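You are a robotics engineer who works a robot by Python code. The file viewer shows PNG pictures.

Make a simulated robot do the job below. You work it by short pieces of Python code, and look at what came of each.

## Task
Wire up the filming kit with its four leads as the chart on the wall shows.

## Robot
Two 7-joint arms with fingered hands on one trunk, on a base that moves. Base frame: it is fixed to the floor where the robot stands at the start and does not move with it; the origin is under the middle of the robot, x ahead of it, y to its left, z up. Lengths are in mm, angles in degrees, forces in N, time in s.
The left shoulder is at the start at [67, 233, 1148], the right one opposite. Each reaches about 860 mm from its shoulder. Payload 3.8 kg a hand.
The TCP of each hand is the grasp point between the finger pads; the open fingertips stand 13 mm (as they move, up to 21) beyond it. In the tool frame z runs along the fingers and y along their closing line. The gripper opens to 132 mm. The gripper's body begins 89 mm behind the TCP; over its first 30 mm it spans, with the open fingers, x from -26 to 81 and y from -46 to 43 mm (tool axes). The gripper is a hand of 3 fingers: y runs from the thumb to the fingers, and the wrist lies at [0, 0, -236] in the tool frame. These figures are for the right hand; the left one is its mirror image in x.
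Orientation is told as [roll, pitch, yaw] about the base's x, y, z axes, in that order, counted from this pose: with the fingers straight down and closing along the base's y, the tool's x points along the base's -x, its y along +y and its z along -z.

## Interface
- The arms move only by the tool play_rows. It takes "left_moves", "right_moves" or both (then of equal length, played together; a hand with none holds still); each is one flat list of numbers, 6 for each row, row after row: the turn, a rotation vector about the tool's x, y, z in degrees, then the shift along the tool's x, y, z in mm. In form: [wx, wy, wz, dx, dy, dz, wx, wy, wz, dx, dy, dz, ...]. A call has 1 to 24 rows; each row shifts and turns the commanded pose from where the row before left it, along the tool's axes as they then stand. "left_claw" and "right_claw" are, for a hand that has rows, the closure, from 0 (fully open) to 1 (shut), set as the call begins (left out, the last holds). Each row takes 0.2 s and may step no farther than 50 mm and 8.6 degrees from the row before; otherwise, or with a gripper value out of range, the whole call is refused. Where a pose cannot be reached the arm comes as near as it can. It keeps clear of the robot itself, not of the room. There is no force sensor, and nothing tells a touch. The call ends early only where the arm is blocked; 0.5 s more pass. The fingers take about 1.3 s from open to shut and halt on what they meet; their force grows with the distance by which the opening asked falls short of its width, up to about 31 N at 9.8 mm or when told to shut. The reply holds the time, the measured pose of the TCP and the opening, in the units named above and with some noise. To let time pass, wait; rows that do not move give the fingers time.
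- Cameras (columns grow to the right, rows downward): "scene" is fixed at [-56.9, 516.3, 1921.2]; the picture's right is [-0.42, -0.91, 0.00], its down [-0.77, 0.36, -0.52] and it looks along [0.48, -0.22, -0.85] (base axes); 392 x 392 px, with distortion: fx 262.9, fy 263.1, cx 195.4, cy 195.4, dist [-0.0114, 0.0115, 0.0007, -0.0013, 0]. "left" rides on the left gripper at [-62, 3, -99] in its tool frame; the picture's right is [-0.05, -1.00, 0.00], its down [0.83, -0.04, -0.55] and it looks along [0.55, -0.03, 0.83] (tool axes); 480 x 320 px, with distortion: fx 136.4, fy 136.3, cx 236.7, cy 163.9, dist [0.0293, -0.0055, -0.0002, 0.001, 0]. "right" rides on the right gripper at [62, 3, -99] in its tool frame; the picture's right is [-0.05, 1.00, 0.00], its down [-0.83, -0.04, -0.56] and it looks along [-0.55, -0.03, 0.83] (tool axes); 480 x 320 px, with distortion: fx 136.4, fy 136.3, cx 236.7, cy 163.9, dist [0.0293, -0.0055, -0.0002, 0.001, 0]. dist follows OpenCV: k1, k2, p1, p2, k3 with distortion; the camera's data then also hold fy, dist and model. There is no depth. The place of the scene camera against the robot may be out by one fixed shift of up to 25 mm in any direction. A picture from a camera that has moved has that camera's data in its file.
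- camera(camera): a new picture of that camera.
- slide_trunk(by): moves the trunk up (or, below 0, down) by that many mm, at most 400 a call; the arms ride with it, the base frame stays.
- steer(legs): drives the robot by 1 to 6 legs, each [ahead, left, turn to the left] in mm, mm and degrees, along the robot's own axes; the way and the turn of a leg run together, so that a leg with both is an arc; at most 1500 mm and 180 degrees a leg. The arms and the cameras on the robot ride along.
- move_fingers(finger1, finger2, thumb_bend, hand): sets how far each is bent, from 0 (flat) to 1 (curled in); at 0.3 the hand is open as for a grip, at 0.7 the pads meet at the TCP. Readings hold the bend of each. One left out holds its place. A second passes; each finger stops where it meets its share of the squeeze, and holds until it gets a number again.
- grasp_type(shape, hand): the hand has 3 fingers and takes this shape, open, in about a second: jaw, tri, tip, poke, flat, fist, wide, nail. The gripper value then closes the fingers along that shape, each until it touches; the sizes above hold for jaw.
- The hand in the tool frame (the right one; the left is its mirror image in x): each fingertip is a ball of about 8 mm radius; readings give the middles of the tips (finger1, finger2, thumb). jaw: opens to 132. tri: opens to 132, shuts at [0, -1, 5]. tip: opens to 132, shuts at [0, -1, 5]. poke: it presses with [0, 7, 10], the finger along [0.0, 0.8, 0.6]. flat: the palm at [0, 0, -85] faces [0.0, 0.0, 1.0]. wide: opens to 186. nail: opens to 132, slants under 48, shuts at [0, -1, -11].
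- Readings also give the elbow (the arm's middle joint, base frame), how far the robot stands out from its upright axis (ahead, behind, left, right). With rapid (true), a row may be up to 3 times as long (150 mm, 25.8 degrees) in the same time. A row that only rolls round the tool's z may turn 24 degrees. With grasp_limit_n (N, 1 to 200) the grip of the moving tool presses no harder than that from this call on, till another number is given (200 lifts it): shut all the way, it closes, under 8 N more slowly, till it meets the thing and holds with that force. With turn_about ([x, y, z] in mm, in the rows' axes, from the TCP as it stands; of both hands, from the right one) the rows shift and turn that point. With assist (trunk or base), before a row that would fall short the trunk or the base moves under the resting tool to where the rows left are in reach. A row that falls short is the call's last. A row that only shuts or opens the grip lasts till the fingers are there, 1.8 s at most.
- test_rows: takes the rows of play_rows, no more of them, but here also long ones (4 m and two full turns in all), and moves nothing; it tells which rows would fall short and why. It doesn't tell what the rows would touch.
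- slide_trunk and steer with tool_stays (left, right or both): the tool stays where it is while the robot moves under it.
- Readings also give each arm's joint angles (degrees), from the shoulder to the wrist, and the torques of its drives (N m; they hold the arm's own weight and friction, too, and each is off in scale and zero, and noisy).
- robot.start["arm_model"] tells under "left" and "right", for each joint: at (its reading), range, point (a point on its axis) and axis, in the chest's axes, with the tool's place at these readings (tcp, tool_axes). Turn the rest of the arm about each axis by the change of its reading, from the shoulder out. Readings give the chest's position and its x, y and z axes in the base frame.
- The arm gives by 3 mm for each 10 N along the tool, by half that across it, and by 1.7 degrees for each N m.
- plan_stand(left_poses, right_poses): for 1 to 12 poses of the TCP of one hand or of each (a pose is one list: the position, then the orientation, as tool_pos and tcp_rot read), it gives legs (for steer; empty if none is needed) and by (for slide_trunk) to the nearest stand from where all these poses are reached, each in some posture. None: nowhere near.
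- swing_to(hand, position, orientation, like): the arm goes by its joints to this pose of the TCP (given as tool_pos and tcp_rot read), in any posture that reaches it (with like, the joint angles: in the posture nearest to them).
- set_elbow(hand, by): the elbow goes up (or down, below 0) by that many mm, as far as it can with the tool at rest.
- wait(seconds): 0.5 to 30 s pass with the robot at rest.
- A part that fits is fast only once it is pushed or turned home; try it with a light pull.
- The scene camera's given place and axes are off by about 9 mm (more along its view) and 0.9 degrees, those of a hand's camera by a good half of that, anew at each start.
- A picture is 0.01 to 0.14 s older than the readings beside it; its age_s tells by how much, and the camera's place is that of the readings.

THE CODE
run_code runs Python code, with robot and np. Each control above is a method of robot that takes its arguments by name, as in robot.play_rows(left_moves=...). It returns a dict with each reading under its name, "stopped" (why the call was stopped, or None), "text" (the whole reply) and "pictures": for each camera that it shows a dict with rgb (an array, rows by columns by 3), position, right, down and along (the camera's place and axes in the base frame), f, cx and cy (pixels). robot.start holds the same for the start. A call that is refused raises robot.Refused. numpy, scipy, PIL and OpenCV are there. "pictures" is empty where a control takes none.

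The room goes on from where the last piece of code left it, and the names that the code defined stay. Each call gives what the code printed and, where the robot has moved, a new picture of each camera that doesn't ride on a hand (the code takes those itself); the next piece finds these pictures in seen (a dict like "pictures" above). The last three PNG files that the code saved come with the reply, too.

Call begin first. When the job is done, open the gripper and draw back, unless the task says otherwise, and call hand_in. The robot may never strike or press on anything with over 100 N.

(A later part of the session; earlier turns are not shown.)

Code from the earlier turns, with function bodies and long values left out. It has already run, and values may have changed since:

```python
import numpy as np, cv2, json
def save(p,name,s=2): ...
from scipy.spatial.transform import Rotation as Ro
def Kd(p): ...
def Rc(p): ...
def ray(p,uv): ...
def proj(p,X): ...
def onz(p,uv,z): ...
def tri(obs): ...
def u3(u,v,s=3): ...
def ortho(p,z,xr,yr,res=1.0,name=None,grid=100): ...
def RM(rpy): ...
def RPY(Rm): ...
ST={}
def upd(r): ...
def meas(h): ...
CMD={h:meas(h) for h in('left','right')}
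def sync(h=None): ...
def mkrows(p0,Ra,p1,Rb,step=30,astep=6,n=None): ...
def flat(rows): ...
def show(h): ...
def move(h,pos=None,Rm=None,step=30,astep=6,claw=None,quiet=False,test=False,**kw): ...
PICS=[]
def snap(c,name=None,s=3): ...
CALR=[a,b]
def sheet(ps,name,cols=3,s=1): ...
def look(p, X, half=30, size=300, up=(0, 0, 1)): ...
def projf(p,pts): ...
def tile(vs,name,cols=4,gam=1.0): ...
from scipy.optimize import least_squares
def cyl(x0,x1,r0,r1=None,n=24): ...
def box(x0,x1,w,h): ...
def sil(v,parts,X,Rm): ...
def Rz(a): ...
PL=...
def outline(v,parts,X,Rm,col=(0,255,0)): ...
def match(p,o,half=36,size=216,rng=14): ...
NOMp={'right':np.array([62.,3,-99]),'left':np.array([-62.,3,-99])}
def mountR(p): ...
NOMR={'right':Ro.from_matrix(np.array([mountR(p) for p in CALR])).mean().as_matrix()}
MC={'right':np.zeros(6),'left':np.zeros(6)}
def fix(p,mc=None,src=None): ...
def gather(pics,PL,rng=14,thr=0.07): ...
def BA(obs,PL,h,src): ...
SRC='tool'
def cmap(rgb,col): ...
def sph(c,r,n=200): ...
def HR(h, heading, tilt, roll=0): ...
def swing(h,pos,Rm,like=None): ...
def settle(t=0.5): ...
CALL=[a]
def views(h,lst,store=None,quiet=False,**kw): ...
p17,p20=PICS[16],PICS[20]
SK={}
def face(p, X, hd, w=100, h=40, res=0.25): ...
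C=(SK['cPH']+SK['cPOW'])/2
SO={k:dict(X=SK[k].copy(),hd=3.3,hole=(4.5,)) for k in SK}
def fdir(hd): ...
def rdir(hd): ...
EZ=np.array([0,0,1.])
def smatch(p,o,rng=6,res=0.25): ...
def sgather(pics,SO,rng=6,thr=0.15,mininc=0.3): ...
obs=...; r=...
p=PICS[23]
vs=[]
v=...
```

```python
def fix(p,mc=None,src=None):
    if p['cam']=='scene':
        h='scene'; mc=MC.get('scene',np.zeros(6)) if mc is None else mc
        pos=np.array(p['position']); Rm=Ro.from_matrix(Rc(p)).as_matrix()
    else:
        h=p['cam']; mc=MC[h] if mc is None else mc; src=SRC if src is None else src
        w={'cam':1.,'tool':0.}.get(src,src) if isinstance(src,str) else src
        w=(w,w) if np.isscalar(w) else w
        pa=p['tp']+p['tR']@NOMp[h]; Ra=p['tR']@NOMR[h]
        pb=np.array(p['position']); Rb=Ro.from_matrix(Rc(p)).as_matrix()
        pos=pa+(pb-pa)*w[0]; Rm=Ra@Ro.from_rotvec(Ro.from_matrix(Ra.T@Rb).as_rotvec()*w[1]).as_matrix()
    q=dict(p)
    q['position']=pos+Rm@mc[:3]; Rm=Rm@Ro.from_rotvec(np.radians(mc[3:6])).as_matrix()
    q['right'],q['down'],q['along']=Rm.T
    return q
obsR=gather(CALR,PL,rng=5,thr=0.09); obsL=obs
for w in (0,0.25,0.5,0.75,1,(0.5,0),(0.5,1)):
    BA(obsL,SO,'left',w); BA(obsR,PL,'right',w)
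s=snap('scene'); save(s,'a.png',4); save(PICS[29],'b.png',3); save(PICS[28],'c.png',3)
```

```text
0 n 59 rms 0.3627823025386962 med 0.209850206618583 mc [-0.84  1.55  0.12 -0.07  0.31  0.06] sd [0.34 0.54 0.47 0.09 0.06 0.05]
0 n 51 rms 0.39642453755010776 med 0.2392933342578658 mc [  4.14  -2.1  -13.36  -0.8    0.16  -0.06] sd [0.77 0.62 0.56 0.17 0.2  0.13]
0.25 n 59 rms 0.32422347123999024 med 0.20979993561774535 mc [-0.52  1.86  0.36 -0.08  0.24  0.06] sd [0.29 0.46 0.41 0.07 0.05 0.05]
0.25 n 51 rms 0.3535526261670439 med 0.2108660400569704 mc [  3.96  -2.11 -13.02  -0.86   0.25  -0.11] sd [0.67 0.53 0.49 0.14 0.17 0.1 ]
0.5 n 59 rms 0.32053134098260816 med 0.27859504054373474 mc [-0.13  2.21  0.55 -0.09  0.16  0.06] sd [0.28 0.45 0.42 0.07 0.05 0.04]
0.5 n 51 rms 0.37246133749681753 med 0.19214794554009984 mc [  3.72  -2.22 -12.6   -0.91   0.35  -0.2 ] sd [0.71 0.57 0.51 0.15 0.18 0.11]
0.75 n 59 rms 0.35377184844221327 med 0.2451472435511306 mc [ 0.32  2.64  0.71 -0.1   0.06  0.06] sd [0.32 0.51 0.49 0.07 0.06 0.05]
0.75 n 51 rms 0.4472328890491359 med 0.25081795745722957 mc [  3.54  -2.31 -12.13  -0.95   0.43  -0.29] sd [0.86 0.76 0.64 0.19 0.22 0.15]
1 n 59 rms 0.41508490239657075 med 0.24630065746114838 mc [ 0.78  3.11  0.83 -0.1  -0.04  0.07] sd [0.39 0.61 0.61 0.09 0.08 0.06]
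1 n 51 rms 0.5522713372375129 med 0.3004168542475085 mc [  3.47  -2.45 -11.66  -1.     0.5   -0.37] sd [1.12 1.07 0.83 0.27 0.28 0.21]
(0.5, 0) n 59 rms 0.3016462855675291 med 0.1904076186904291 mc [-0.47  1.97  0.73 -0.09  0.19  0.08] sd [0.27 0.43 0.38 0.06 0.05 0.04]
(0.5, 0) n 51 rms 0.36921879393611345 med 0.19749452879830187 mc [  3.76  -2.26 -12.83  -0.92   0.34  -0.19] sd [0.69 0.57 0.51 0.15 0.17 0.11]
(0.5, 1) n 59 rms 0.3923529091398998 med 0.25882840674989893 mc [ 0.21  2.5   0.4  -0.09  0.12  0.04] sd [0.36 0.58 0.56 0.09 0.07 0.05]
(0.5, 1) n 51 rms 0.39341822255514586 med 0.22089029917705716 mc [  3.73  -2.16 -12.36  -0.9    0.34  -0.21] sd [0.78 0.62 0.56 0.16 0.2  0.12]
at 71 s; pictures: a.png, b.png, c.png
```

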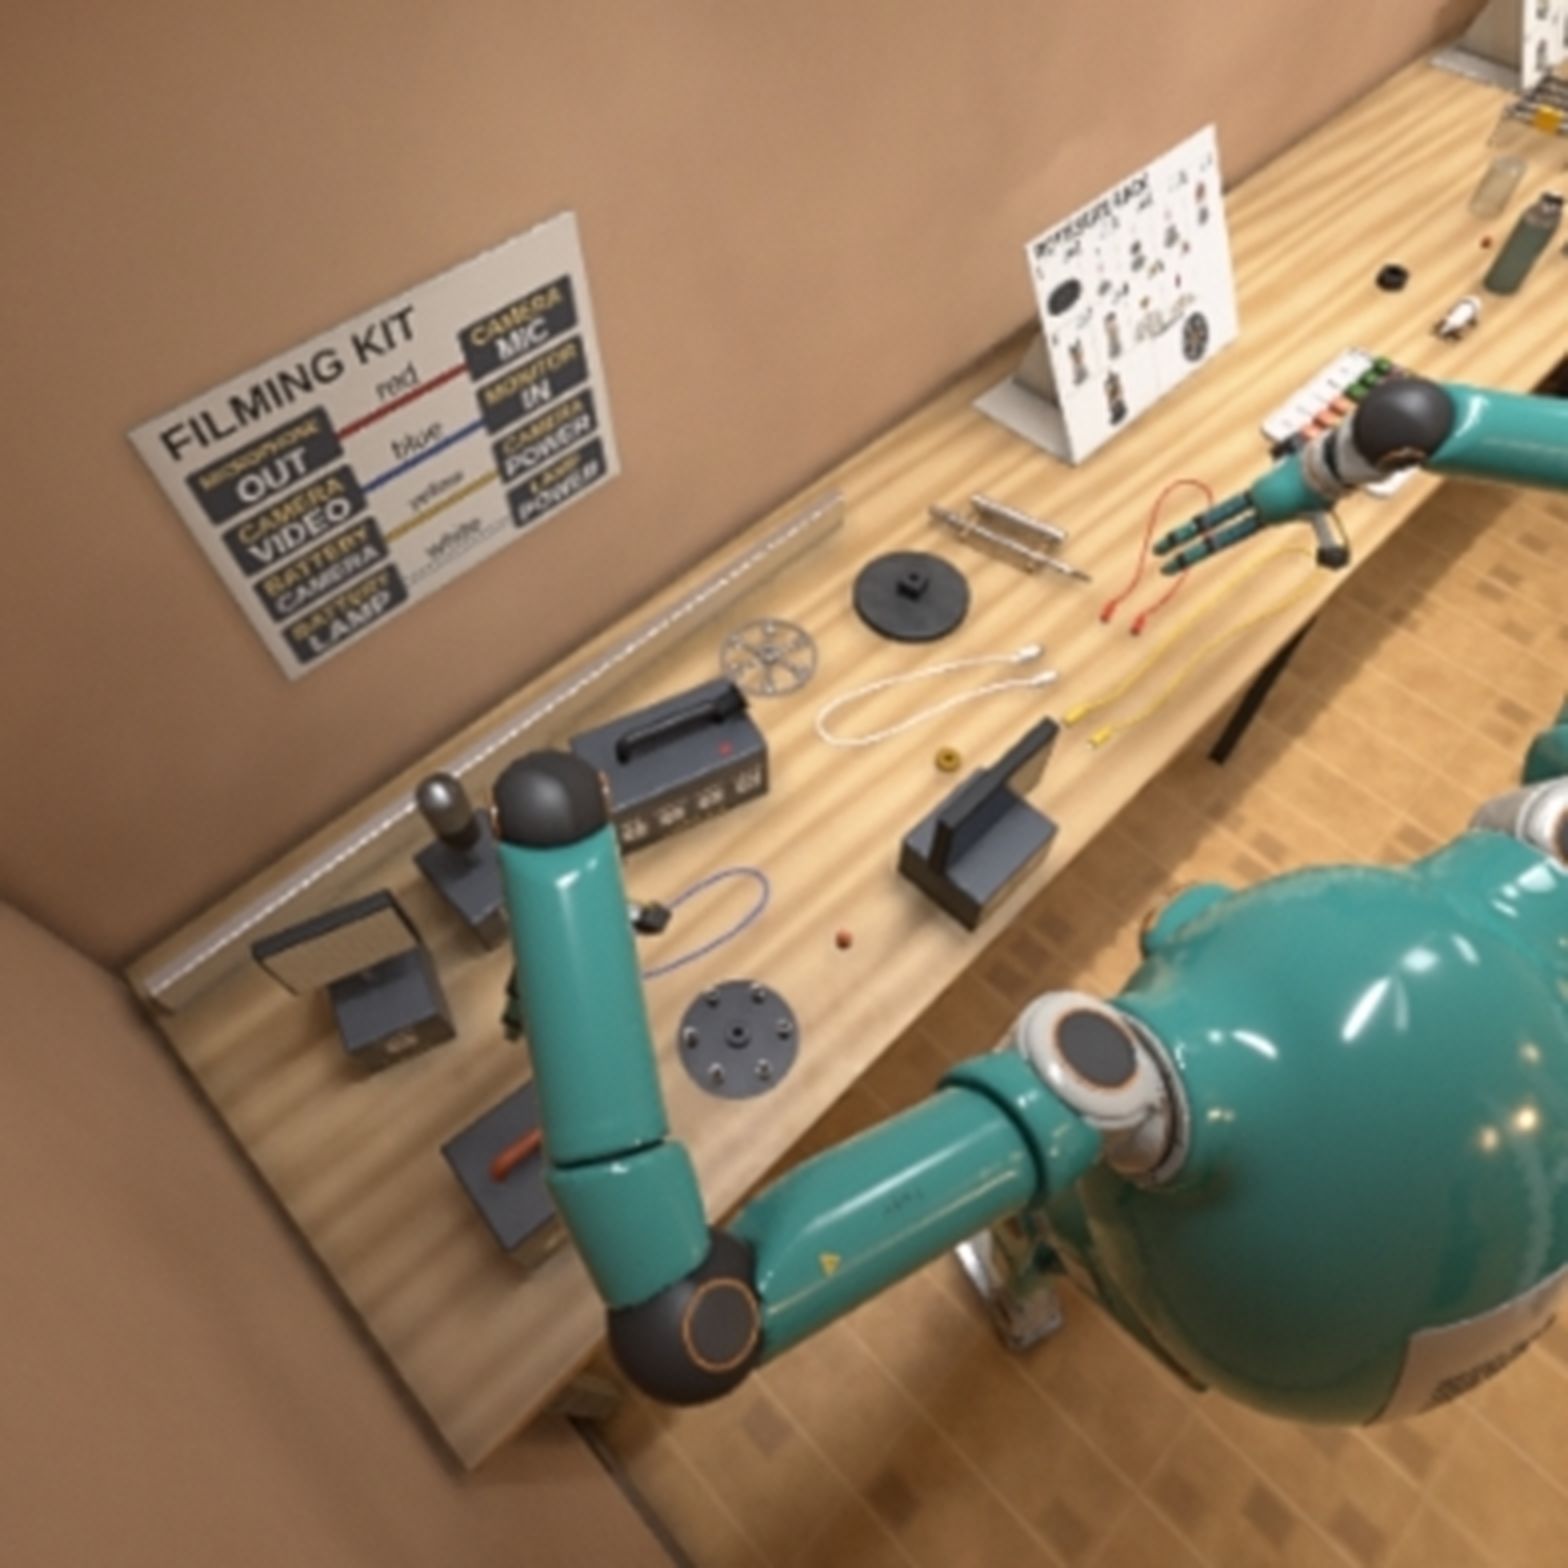

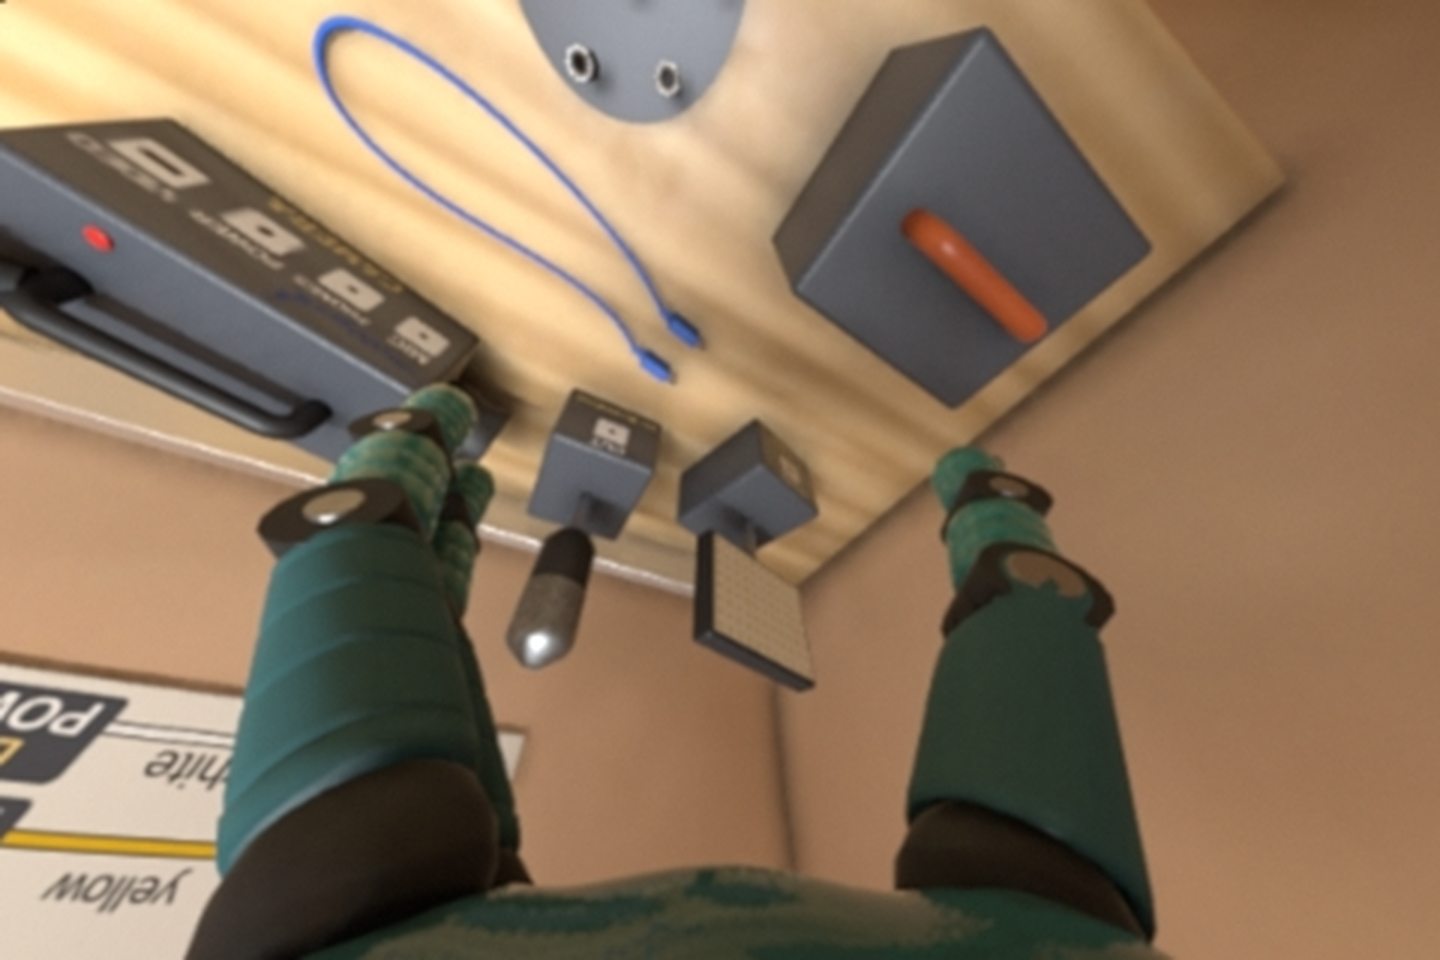

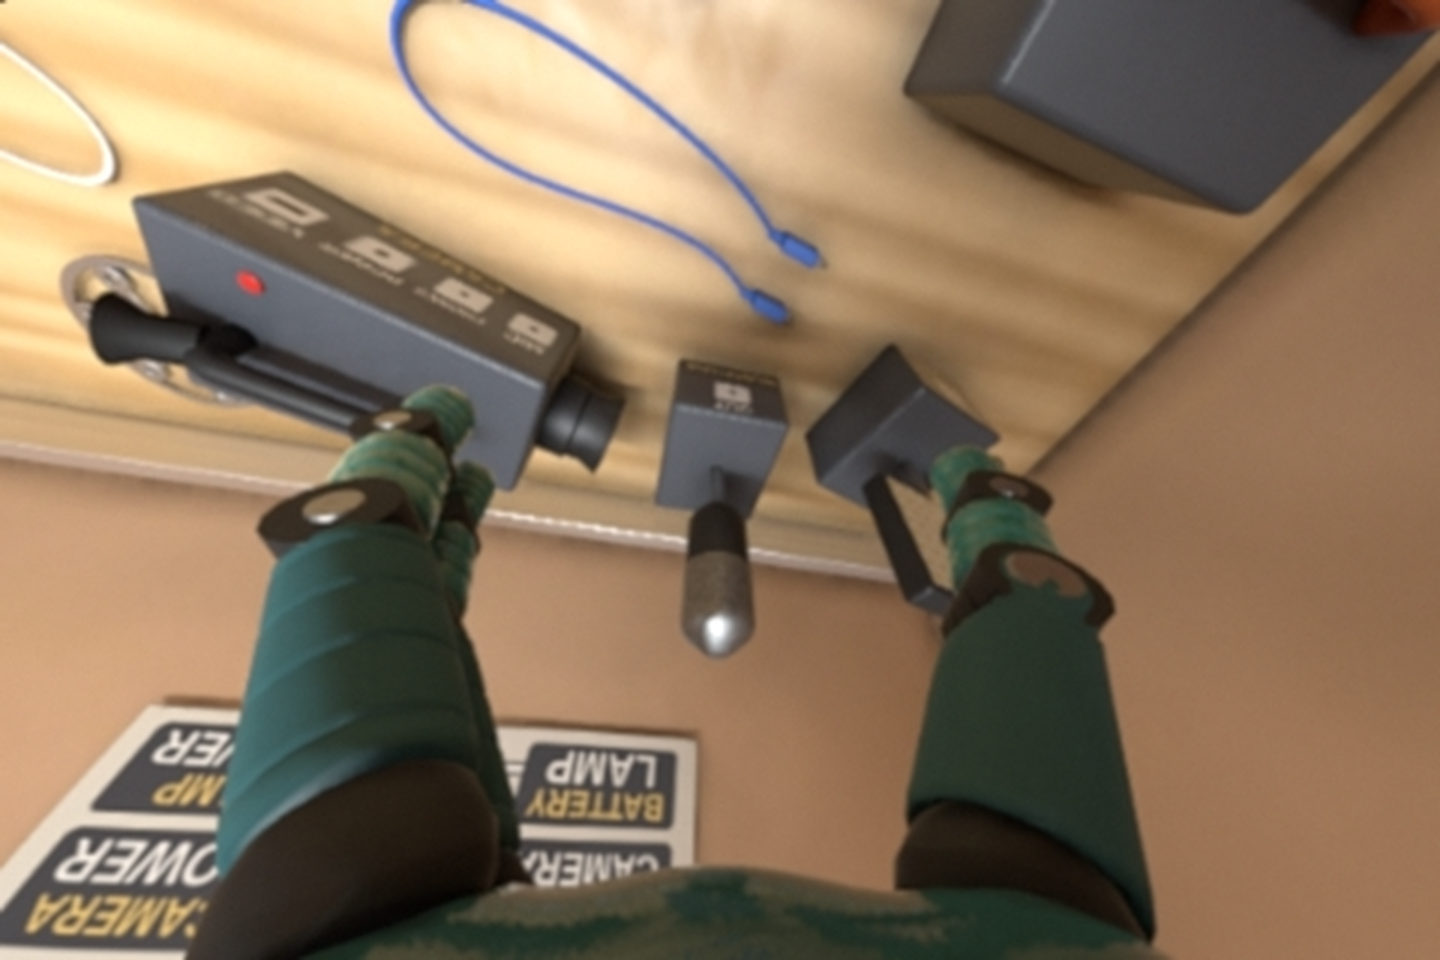

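```python
SRC=(0.35,0.1)
x,ks,r=BA(obsL,SO,'left',SRC); MC['left']=x[:6]
for i,k in enumerate(ks): SO[k]['X']=x[6+3*i:9+3*i]
x,ks,r=BA(obsR,PL,'right',SRC); MC['right']=x[:6]
for i,k in enumerate(ks): PL[k]['X']=x[6+3*i:9+3*i]
print({k:o['X'] for k,o in PL.items()},{k:o['X'] for k,o in SO.items()})
ZT=879.
F=lambda i: fix(PICS[i])
bl1=tri([(F(29),u3(656,366)),(F(28),u3(770,307)),(F(27),(392,82)),(F(23),(369,131.5))]); bl2=tri([(F(29),u3(685,331)),(F(28),u3(801,251)),(F(27),(428,43)),(F(23),(385,105.5))]); print(bl1,bl2)
pts=[(PL['y1']['X'],u3(1074,716,4)),(PL['y2']['X'],u3(1100,737,4)),(PL['r1']['X'],u3(1109,612,4)),(PL['r2']['X'],u3(1139,624,4)),(PL['wA']['X'],u3(1029,653,4)),(PL['wC']['X'],u3(1044,678,4)),
 (SO['cMIC']['X'],u3(635,830,4)),(SO['cVID']['X'],u3(749,782,4)),(SO['mOUT']['X'],u3(386,682)),(bl1[0],u3(408,725)),(bl2[0],u3(422,749))]
S0=PICS[0]
f=lambda x: np.r_[np.concatenate([projf(fix(S0,x),X)[0]-uv for X,uv in pts]),x[:3]/40,x[3:]/3]
s_=least_squares(f,np.zeros(6)); MC['scene']=s_.x; print(s_.x,f(s_.x))
S0f=fix(S0)
for nm,ob in {
 'bat top FR':[(F(29),u3(985,30)),(S0f,u3(487,858))],
 'bat top FL':[(F(29),u3(1151,246)),(S0f,u3(386,941))],
 'bat top BL':[(F(29),u3(953,406)),(S0f,u3(333,863)),(F(28),u3(1243,212))],
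 'bat top BR':[(F(29),u3(799,290)),(S0f,u3(431,789)),(F(28),u3(1003,85))],
 'bat bot BR':[(F(29),u3(774,241)),(F(28),u3(905,93))],
 'bat handle L':[(F(29),u3(1033,328)),(S0f,u3(376,877))],
 'bat handle R':[(F(29),u3(921,224)),(S0f,u3(432,832))],
 'lamp top FR':[(F(29),u3(762,452)),(F(28),u3(921,388)),(S0f,u3(333,759))],
 'lamp top FL':[(F(29),u3(818,513)),(F(28),u3(998,440)),(S0f,u3(263,788))],
 'lamp bot FR':[(F(29),u3(755,420)),(F(28),u3(892,345))],
 'lamp panel TR':[(F(29),u3(703,636)),(F(28),u3(915,595)),(S0f,u3(295,672))],
 'lamp panel TL':[(F(29),u3(813,686)),(S0f,u3(192,715))],
 'lamp sock':[(F(29),u3(789,466)),(S0f,u3(301,780))],
 'mic top':[(F(29),u3(532,655)),(F(28),u3(717,645)),(S0f,u3(328,595))],
 'mic top FR':[(F(29),u3(553,435)),(F(28),u3(674,404))],
 'mic top FL':[(F(29),u3(651,468)),(F(28),u3(786,423))],
 'cam top FR':[(F(28),u3(135,201)),(F(16),u3(757,183))],
 'cam top FL':[(F(28),u3(543,383)),(F(16),u3(1069,177))],
 'cam bot FR':[(F(28),u3(290,172)),(F(16),u3(758,88)),(F(29),u3(167,119))],
 'cam bot FL':[(F(28),u3(580,325)),(F(16),u3(1033,85)),(F(29),u3(478,338))],
 'cam handle':[(F(28),u3(205,365)),(F(16),u3(812,290))],
 'cam button':[(F(28),u3(250,282)),(F(16),u3(824,211)),(F(29),u3(97,238))],
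 'mon top FR':[(F(2),u3(1010,305)),(S0f,u3(792,621))],
 'mon top FL':[(F(2),u3(1260,207)),(S0f,u3(733,684))],
 'mon screen TR':[(F(2),u3(1128,480)),(S0f,u3(790,541))],
 'mon screen TL':[(F(1),u3(658,468)),(S0f,u3(705,612))],
 'bench FL':[(F(29),u3(1283,180)),(S0f,u3(350,1102))],
 'bench BL':[(F(29),u3(801,583)),(S0f,u3(92,728))],
 'orange':[(F(1),u3(587,372)),(F(2),u3(1322,268)),(S0f,u3(633,704))],
 }.items(): print(nm,*tri(ob))
for uv in [(330,1082),(470,1462),(1000,900),(1330,600)]: print(onz(S0f,u3(*uv,4),ZT))
```

```text
(0.35, 0.1) n 59 rms 0.30987081895411034 med 0.201227444262571 mc [-0.54  1.89  0.54 -0.08  0.23  0.07] sd [0.28 0.43 0.39 0.07 0.05 0.04]
(0.35, 0.1) n 51 rms 0.34972752201856805 med 0.181245451757313 mc [  3.88  -2.18 -12.97  -0.88   0.28  -0.14] sd [0.66 0.52 0.48 0.14 0.17 0.1 ]
{'r1': array([ 597.2 , -224.94,  884.88]), 'r2': array([ 564.54, -249.2 ,  885.22]), 'y1': array([476.64, -96.88, 884.47]), 'y2': array([ 437.67, -108.82,  883.85]), 'wA': array([578.29, -95.3 , 885.77]), 'wC': array([537.8 , -95.82, 886.14])} {'cMIC': array([518.7 , 436.94, 924.85]), 'cPH': array([521.4 , 393.26, 924.71]), 'cPOW': array([524.08, 347.53, 924.74]), 'cVID': array([527.19, 301.64, 924.25]), 'mOUT': array([482.25, 578.63, 925.41])}
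(array([423.77, 570.32, 894.61]), [1.962694519603623, 1.8810979005372515, 5.337599646742829, 1.7387535889100416]) (array([385.13, 567.27, 892.46]), [0.6998307553047732, 0.2757008277389508, 1.1540083428557752, 0.4005016858787143])
[-3.71 -1.48 19.15  0.16 -0.31 -0.5 ] [-0.09 -0.04  0.01  0.13 -0.2  -0.13 -0.04 -0.14 -0.15  0.32  0.52 -0.04 -0.13  0.26 -0.21 -0.2   0.17 -0.16  0.53 -0.09 -0.43  0.09 -0.09 -0.04  0.48  0.05
 -0.1  -0.17]
bat top FR [193.19 535.89 984.67] [2.7503009155824882, 2.7503009155825433]
bat top FL [156.45 664.11 985.16] [2.2340131119336, 2.234013111933431]
bat top BL [259.21 694.89 983.85] [0.8226039899922206, 1.1501643782410635, 0.3998914588813684]
bat top BR [294.   567.1  986.09] [1.03901448447931, 0.9315055911955038, 0.30820967120804904]
bat bot BR [296.86 566.66 882.71] [0.300004536686246, 0.3000045366861041]
bat handle L [ 216.43  650.49 1011.37] [0.9485014728488159, 0.9485014728489223]
bat handle R [239.16 578.2  999.88] [2.231544290773113, 2.2315442907731216]
lamp top FR [392.59 669.62 952.31] [4.762575231326677, 5.561378410019293, 1.193289093949978]
lamp top FL [391.57 756.36 954.77] [0.3154975268907612, 1.5043940770986737, 1.5137391392270825]
lamp bot FR [394.88 671.84 891.9 ] [0.36759350220070675, 0.3675935022004227]
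lamp panel TR [ 446.53  659.66 1094.09] [1.9453098466193326, 2.18581277477259, 1.1348239585793194]
lamp panel TL [ 437.89  774.67 1094.62] [1.426253207791187, 1.426253207791231]
lamp sock [393.26 717.04 922.88] [1.8104386380655904, 1.8104386380655826]
mic top [ 526.42  595.58 1104.65] [1.5909362200701478, 2.5393224670562233, 4.1112607661695355]
mic top FR [498.73 540.08 955.99] [1.3366497393266554, 1.3366497393266406]
mic top FL [468.31 616.15 953.73] [0.16695997406481977, 0.1669599740646356]
cam top FR [532.6  275.05 974.72] [0.1087056501878653, 0.1087056501877637]
cam top FL [519.   458.68 975.83] [0.14296341556146872, 0.14296341556123038]
cam bot FR [530.98 276.52 882.56] [1.458037230817378, 0.901292253727211, 1.902630003504586]
cam bot FL [520.14 460.41 882.79] [0.7343459863089177, 0.9054206042871332, 1.626387831923559]
cam handle [ 575.85  319.73 1012.23] [0.9136222966135625, 0.9136222966134665]
cam button [542.43 319.74 981.34] [0.5892074822887314, 0.24082866531032115, 0.7717157005835272]
mon top FR [327.26  35.62 948.09] [1.6915940206176987, 1.691594020617814]
mon top FL [280.81 157.57 945.9 ] [1.0683598425794154, 1.068359842579336]
mon screen TR [ 382.04   37.12 1071.46] [1.1716706746726, 1.1716706746726784]
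mon screen TL [ 331.42  186.8  1076.74] [3.3042565899929026, 3.3042565899928356]
bench FL [ 37.04 760.47 878.79] [0.8413203395782481, 0.8413203395784108]
bench BL [562.66 966.44 881.1 ] [34.80250676357993, 34.80250676357982]
orange [328.19 279.06 893.62] [4.941092281264678, 4.507172230811405, 0.6860565527655164]
[402.02 799.94 879.  ]
[ 41.49 757.41 879.  ]
[304.93 103.35 879.  ]
[ 500.68 -503.12  879.  ]
at 71 s; pictures: none, as the robot has not moved
```

```python
def grip(h,c,lim=None,n=1):
    a={h+'_moves':[0.]*6*n,h+'_claw':float(c)}
    if lim is not None: a['grasp_limit_n']=lim
    r=upd(robot.play_rows(**a))
    if r['stopped']: print('STOPPED',r['stopped'])
    return r
def fing(h): print(h,ST[h+'_shape'],'open',ST[h+'_opening'],'bend',ST[h+'_bend'],'tips',ST[h+'_fingertips'])
move('left',[480,170,1200],HR('left',-60,50))
move('right',[520,-40,1170],HR('right',20,20))
vs=[]
for sh in ('jaw','tri','tip','nail'):
    upd(robot.grasp_type(shape=sh,hand='right')); fing('right')
    for c in (0.6,0.8,0.92,1.0):
        grip('right',c); fing('right')
        if c==0.92:
            tp=meas('right')[0]
            vs+= [look(fix(snap('right')),tp,60,380),look(fix(snap('left')),tp,90,380)]
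tile(vs[0::2]+vs[1::2],'a.png',4)
```

```text
left pos [ 481.   169.6 1199.5] rpy [  0.1  50.  119.9] err [ 1.  -0.4 -0.5] [-0.03  0.06 -0.18] open 132.1 j [114.7, 96.0, -62.0, 112.2, 127.7, -59.3, -102.9] elb [188.8, 518.9, 1243.2]
right pos [ 519.   -38.8 1170.3] rpy [  0.2 -20.   19.8] err [-1.   1.2  0.3] [ 0.18  0.06 -0.13] open 132.0 j [133.9, 52.8, -72.3, 90.6, 103.1, -92.3, -39.6] elb [332.7, -333.7, 1301.1]
right jaw open 132.0 bend [0.3, 0.3, 0.3] tips [[11.7, 73.6, 4.8], [-12.1, 73.9, 5.5], [0.1, -74.8, 3.9]]
right jaw open 50.6 bend [0.54, 0.54, 0.55] tips [[12.7, 33.8, 4.9], [-11.4, 33.8, 4.7], [-0.4, -35.0, 4.0]]
right jaw open 26.5 bend [0.63, 0.63, 0.62] tips [[12.0, 19.4, 5.6], [-12.1, 19.7, 4.7], [-0.5, -21.1, 3.7]]
right jaw open 11.0 bend [0.69, 0.69, 0.68] tips [[12.1, 10.0, 2.6], [-12.2, 10.3, 2.2], [0.8, -9.0, 2.5]]
right jaw open 0.2 bend [0.73, 0.73, 0.74] tips [[12.5, 0.5, 2.3], [-12.5, 0.3, 2.5], [0.7, 2.4, 0.5]]
right tri open 124.6 bend [0.32, 0.32, 0.33] tips [[11.3, 71.0, 6.8], [-11.7, 71.3, 6.8], [0.2, -71.2, 6.3]]
right tri open 52.6 bend [0.54, 0.54, 0.54] tips [[12.0, 33.6, 5.1], [-11.6, 33.6, 5.4], [0.0, -35.9, 4.5]]
right tri open 25.7 bend [0.63, 0.63, 0.62] tips [[12.4, 20.3, 5.2], [-12.2, 20.3, 5.1], [0.3, -21.8, 3.7]]
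right tri open 10.7 bend [0.67, 0.67, 0.67] tips [[12.0, 13.1, 4.9], [-11.6, 13.1, 5.4], [0.7, -12.7, 2.8]]
right tri open 0.1 bend [0.73, 0.73, 0.73] tips [[11.8, 2.0, 3.7], [-12.2, 1.8, 3.2], [-0.1, -2.1, 0.2]]
right tip open 131.8 bend [0.34, 0.34, 0.32] tips [[12.0, 66.1, 7.6], [-12.5, 66.8, 7.7], [0.1, -70.2, 6.1]]
right tip open 52.3 bend [0.55, 0.54, 0.54] tips [[11.5, 33.9, 5.3], [-11.4, 33.4, 4.7], [0.9, -34.8, 3.8]]
right tip open 27.0 bend [0.62, 0.63, 0.62] tips [[12.0, 20.8, 5.0], [-11.7, 20.0, 5.7], [0.2, -20.7, 3.4]]
right tip open 11.5 bend [0.68, 0.67, 0.66] tips [[11.7, 12.1, 4.9], [-11.0, 13.6, 5.7], [-0.3, -13.4, 3.9]]
right tip open 0.0 bend [0.73, 0.73, 0.7] tips [[11.7, 1.2, 3.9], [-12.5, 0.9, 4.1], [-0.6, -2.7, 1.9]]
right nail open 131.0 bend [0.34, 0.33, 0.32] tips [[12.1, 67.2, 8.5], [-11.4, 69.4, 6.9], [0.3, -72.5, 5.4]]
right nail open 53.0 bend [0.57, 0.58, 0.42] tips [[12.2, 34.0, -7.2], [-11.6, 33.2, -8.1], [-0.1, -35.0, -7.0]]
right nail open 25.9 bend [0.68, 0.69, 0.52] tips [[11.5, 20.3, -11.2], [-12.1, 19.6, -10.8], [0.6, -21.3, -13.4]]
right nail open 10.0 bend [0.72, 0.73, 0.57] tips [[11.7, 13.6, -11.3], [-12.2, 12.5, -11.0], [0.4, -13.1, -11.4]]
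right nail open 0.0 bend [0.78, 0.78, 0.9] tips [[12.5, 2.0, -13.7], [-11.9, 2.1, -12.5], [0.5, -2.6, -14.8]]
at 104 s; pictures: scene, a.png
```

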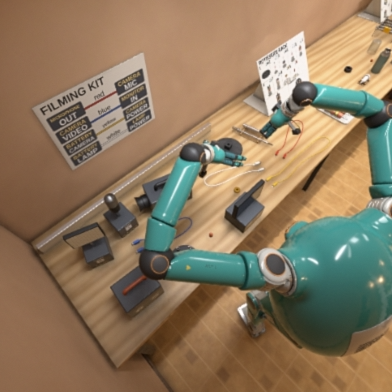

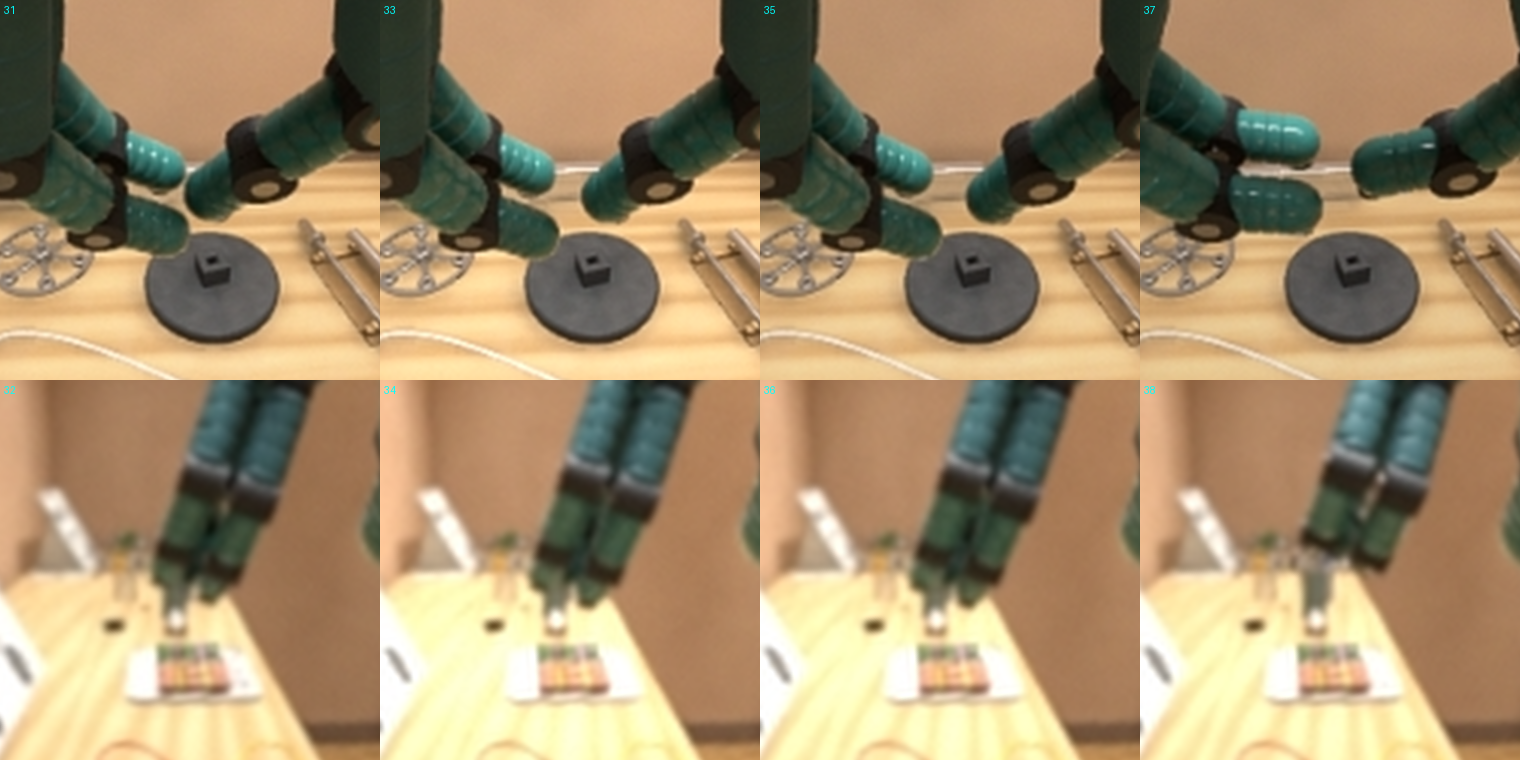

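```python
OBS={}
def addbox(n,c,hd,du,dv,z0,z1): OBS[n]=dict(c=np.array([c[0],c[1],(z0+z1)/2]),R=Rz(hd),h=np.array([du/2,dv/2,(z1-z0)/2]))
def UV(u,v): return (Rz(20)@np.array([u,v,0.]))[:2]
addbox('bench',UV(297+330,-1000),20,660,3410,830,879)
addbox('wallL',UV(500,705+50),20,3000,100,0,3000)
addbox('wallB',UV(930+50,0),20,100,5000,0,3000)
addbox('bat',(225.7,615.5),16.3,110,138,879,987); addbox('bathandle',(226,615),16.3,20,100,987,1022)
addbox('lamp',(435,713),0,86,92,879,955); addbox('lamppanel',(442,717),3,24,122,955,1098)
addbox('mic',np.array([483,578])+43*fdir(21)[:2],21,86,84,879,956); addbox('michead',(524,594),21,54,54,956,1118)
addbox('cam',np.array([525.8,367])+47*fdir(3.9)[:2],3.9,96,188,879,982); addbox('camhandle',(573,350),3.9,34,180,976,1026); addbox('lens',(562,490),3.9,76,70,890,970)
addbox('mon',np.array([304,97])+43*fdir(20.8)[:2],20.8,88,134,879,949); addbox('screen',(354,112),19.5,34,172,949,1080)
addbox('disc',(277,422),20,124,124,879,915); addbox('orange',(328,281),0,22,22,879,910); addbox('nut',(480,64),0,32,32,879,892)
addbox('disc2',(725,-10),0,150,150,879,930); addbox('rack',(740,-170),30,210,80,879,925); addbox('sign',(920,-480),20,160,330,879,1200)
def handpts(h,op):
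    s=1 if h=='right' else -1; P_=[]
    def cap(a,b,r,n=5):
        for t in np.linspace(0,1,n): P_.append(np.r_[np.array(a)*(1-t)+np.array(b)*t,r])
    o=op/2
    for x,sg in((12,1),(-12,1),(0,-1)):
        j1=min(o+42,72); 
        cap((x,sg*32,-88),(x,sg*j1,-38),12); cap((x,sg*j1,-38),(x,sg*min(o+24,74),-10),10.5,4); cap((x,sg*min(o+24,74),-10),(x,sg*(o+8),5),8,3)
    for y in(-20,0,20): cap((0,y,-110),(0,y,-140),28,2)
    cap((0,0,-150),(0,0,-236),48,4)
    for y in(-8,14): cap((s*66,y,-104),(s*66,y,-125),17,2)
    cap((s*30,0,-135),(s*60,0,-125),15,3)
    return np.array(P_)
def clear(h,pos,Rm,op=None,skip=(),top=3):
    op=ST[h+'_opening'] if op is None else op
    Q=handpts(h,op); W=pos+Q[:,:3]@Rm.T; out=[]
    for n,b in OBS.items():
        if n in skip: continue
        d=np.abs((W-b['c'])@b['R'])-b['h']; dist=np.linalg.norm(np.maximum(d,0),axis=1)+np.minimum(d.max(1),0)-Q[:,3]
        out.append((round(float(dist.min()),1),n))
    return sorted(out)[:top]
def pathclear(h,pos,Rm,op=None,skip=()):
    p0,Ra=CMD[h]; rv=Ro.from_matrix(Ra.T@Rm).as_rotvec(); best={}
    for t in np.linspace(0,1,25):
        for d,n in clear(h,p0+(np.array(pos)-p0)*t,Ra@Ro.from_rotvec(rv*t).as_matrix(),op,skip):
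            best[n]=min(best.get(n,1e9),d)
    return sorted((d,n) for n,d in best.items())[:3]
def go(h,pos=None,Rm=None,margin=8,skip=(),**kw):
    pos=CMD[h][0] if pos is None else np.array(pos,float); Rm=CMD[h][1] if Rm is None else Rm
    c=pathclear(h,pos,Rm,skip=skip)
    if c[0][0]<margin: raise RuntimeError('too near: %s'%c)
    ok=move(h,pos,Rm,**kw)
    if not ok: raise RuntimeError('stopped')
    return c
def views(h,lst,store=None,quiet=False,**kw):
    out=[]
    for ps,hd in lst:
        go(h,ps,HR(h,*hd),quiet=quiet,**kw); settle(); p=snap(h); out.append(p)
        if store is not None: store.append(p)
    return out
def base(): return np.array(ST['robot x, y, heading'],float)
def drive(u,v,hd,**kw):
    b=base(); t=np.r_[UV(u,v),0]; d=Rz(-b[2])@(t-np.r_[b[:2],0]); legs=[]
    if np.hypot(*d[:2])>3: legs.append([float(d[0]),float(d[1]),0.])
    if abs(hd-b[2])>0.5: legs.append([0.,0.,float(hd-b[2])])
    r=upd(robot.steer(legs=legs,**kw)); sync()
    b=base(); print('drive',r['stopped'],b,'uv',(Rz(-20)@np.r_[b[:2],0])[:2],'out',ST['stands out'])
for h in('left','right'): upd(robot.grasp_type(shape='tri',hand=h))
go('right',[470,-220,1170],HR('right',0,25)); go('left',[470,220,1200],HR('left',0,30))
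drive(-130,40,20)
show('left');show('right')
```

```text
right pos [ 470.8 -219.6 1171.6] rpy [  0.3 -25.1   0. ] err [0.8 0.4 1.6] [ 0.27 -0.1   0.13] open 131.5 j [132.3, 83.2, -71.3, 114.7, 102.7, -94.7, -27.3] elb [236.5, -471.4, 1288.1]
left pos [ 469.9  220.1 1198.5] rpy [  0.1  29.8 180. ] err [-0.1  0.1 -1.5] [-0.09  0.2  -0.05] open 132.1 j [133.6, 83.4, -68.7, 114.6, 100.7, -96.0, -27.1] elb [232.2, 468.2, 1294.2]
drive None [-130.    -4.6   19.8] uv [-123.73   40.14] out [494.0, 280.0, 535.0, 534.0]
left pos [ 239.   360.2 1199.8] rpy [   0.1   29.8 -160.2] err [0. 0. 0.] [0. 0. 0.] open 132.1 j [133.5, 83.5, -68.7, 114.7, 100.7, -95.8, -27.3] elb [-70.8, 515.8, 1290.9]
right pos [ 386.7  -52.  1171.8] rpy [  0.3 -25.1  19.9] err [0. 0. 0.] [0. 0. 0.] open 131.5 j [132.2, 83.0, -71.5, 114.6, 102.6, -94.8, -27.2] elb [249.6, -366.5, 1288.8]
at 115 s; pictures: scene
```

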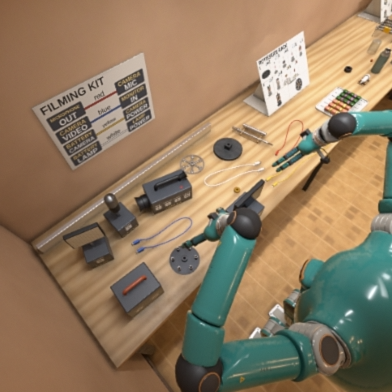

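```python
MON=np.array([304,97,924.]); BAT=np.array([175,600,924.])
go('right',MON-70*fdir(20)+[0,0,220]+60*rdir(20),HR('right',20,20))
VM=views('right',[(MON-70*fdir(20)+[0,0,70],(20,15)),(MON-30*fdir(20)+[0,0,0],(20,25)),(MON-50*fdir(20)+40*rdir(20),(45,25)),(MON-45*fdir(20)-20*rdir(20)+[0,0,-20],(5,30))])
go('left',BAT-70*fdir(16)+[0,0,240]+60*rdir(16),HR('left',20,20))
VB=views('left',[(BAT-70*fdir(16)+[0,0,70],(16,15)),(BAT-30*fdir(16)+[0,0,0],(16,25)),(BAT-55*fdir(16)+40*rdir(16),(40,25))])
tile([face(fix(p),MON,20.8,80,45,0.22) for p in VM]+[face(fix(p),BAT,16.3,80,45,0.22) for p in VB],'a.png',cols=2)
sheet(VM+VB,'b.png')
```

```text
right pos [ 261.6   15.6 1145.3] rpy [  0.  -20.2  19.8] err [ 2.86 -1.08  1.3 ] [ 0.07 -0.19 -0.2 ] open 131.5 j [139.7, 69.1, -70.6, 125.4, 112.4, -94.9, -0.6] elb [269.3, -291.9, 1322.1]
right pos [238.2  73.1 994.8] rpy [  0.  -14.9  20. ] err [-0.02  0.04  0.8 ] [-0.03  0.09 -0.  ] open 131.5 j [126.7, 53.7, -80.8, 130.5, 95.3, -83.0, 14.6] elb [313.3, -211.7, 1269.6]
right pos [273.4  86.3 925. ] rpy [ -0.2 -24.9  19.9] err [-2.41 -0.44  1.  ] [-0.2   0.03 -0.18] open 131.5 j [119.5, 48.9, -90.3, 132.2, 71.6, -80.9, 22.5] elb [325.9, -191.7, 1229.2]
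right pos [269.1  40.5 923.5] rpy [ -0.3 -24.9  45.2] err [-1.6  -1.81 -0.5 ] [-0.26 -0.12  0.07] open 131.5 j [115.9, 66.2, -91.6, 143.0, 66.7, -68.1, -6.3] elb [315.5, -289.6, 1226.8]
right pos [254.3 101.  903.2] rpy [ -0.3 -30.2   5.1] err [-0.57  0.6  -0.8 ] [-0.24 -0.22 -0.05] open 131.5 j [118.8, 36.1, -91.1, 129.3, 69.2, -92.9, 45.4] elb [324.3, -121.3, 1204.2]
left pos [ 124.9  521.6 1163.8] rpy [   0.    20.  -160.1] err [ 0.65 -1.43 -0.2 ] [ 0.  -0.  -0.1] open 132.1 j [123.2, 110.7, -67.7, 110.3, 108.0, -98.6, -58.8] elb [-211.6, 536.1, 1244.7]
left pos [107.4 582.4 994.6] rpy [   0.2   14.8 -164.1] err [-0.31  1.69  0.6 ] [-0.24  0.14 -0.15] open 132.1 j [104.4, 118.0, -82.9, 113.5, 103.4, -72.1, -75.0] elb [-246.7, 529.9, 1231.2]
left pos [146.3 591.1 923.2] rpy [   0.1   25.1 -164.1] err [ 0.14 -0.63 -0.8 ] [-0.06 -0.12 -0.14] open 132.1 j [96.2, 115.4, -90.1, 116.1, 92.2, -47.2, -69.3] elb [-234.0, 536.7, 1226.7]
left pos [132.1 548.5 922.9] rpy [   0.1   25.3 -139.9] err [-1.06  2.11 -1.1 ] [ 0.12 -0.29  0.06] open 132.1 j [95.4, 113.8, -85.5, 130.4, 73.5, -59.7, -22.4] elb [-225.7, 539.2, 1228.0]
at 132 s; pictures: scene, a.png, b.png
```

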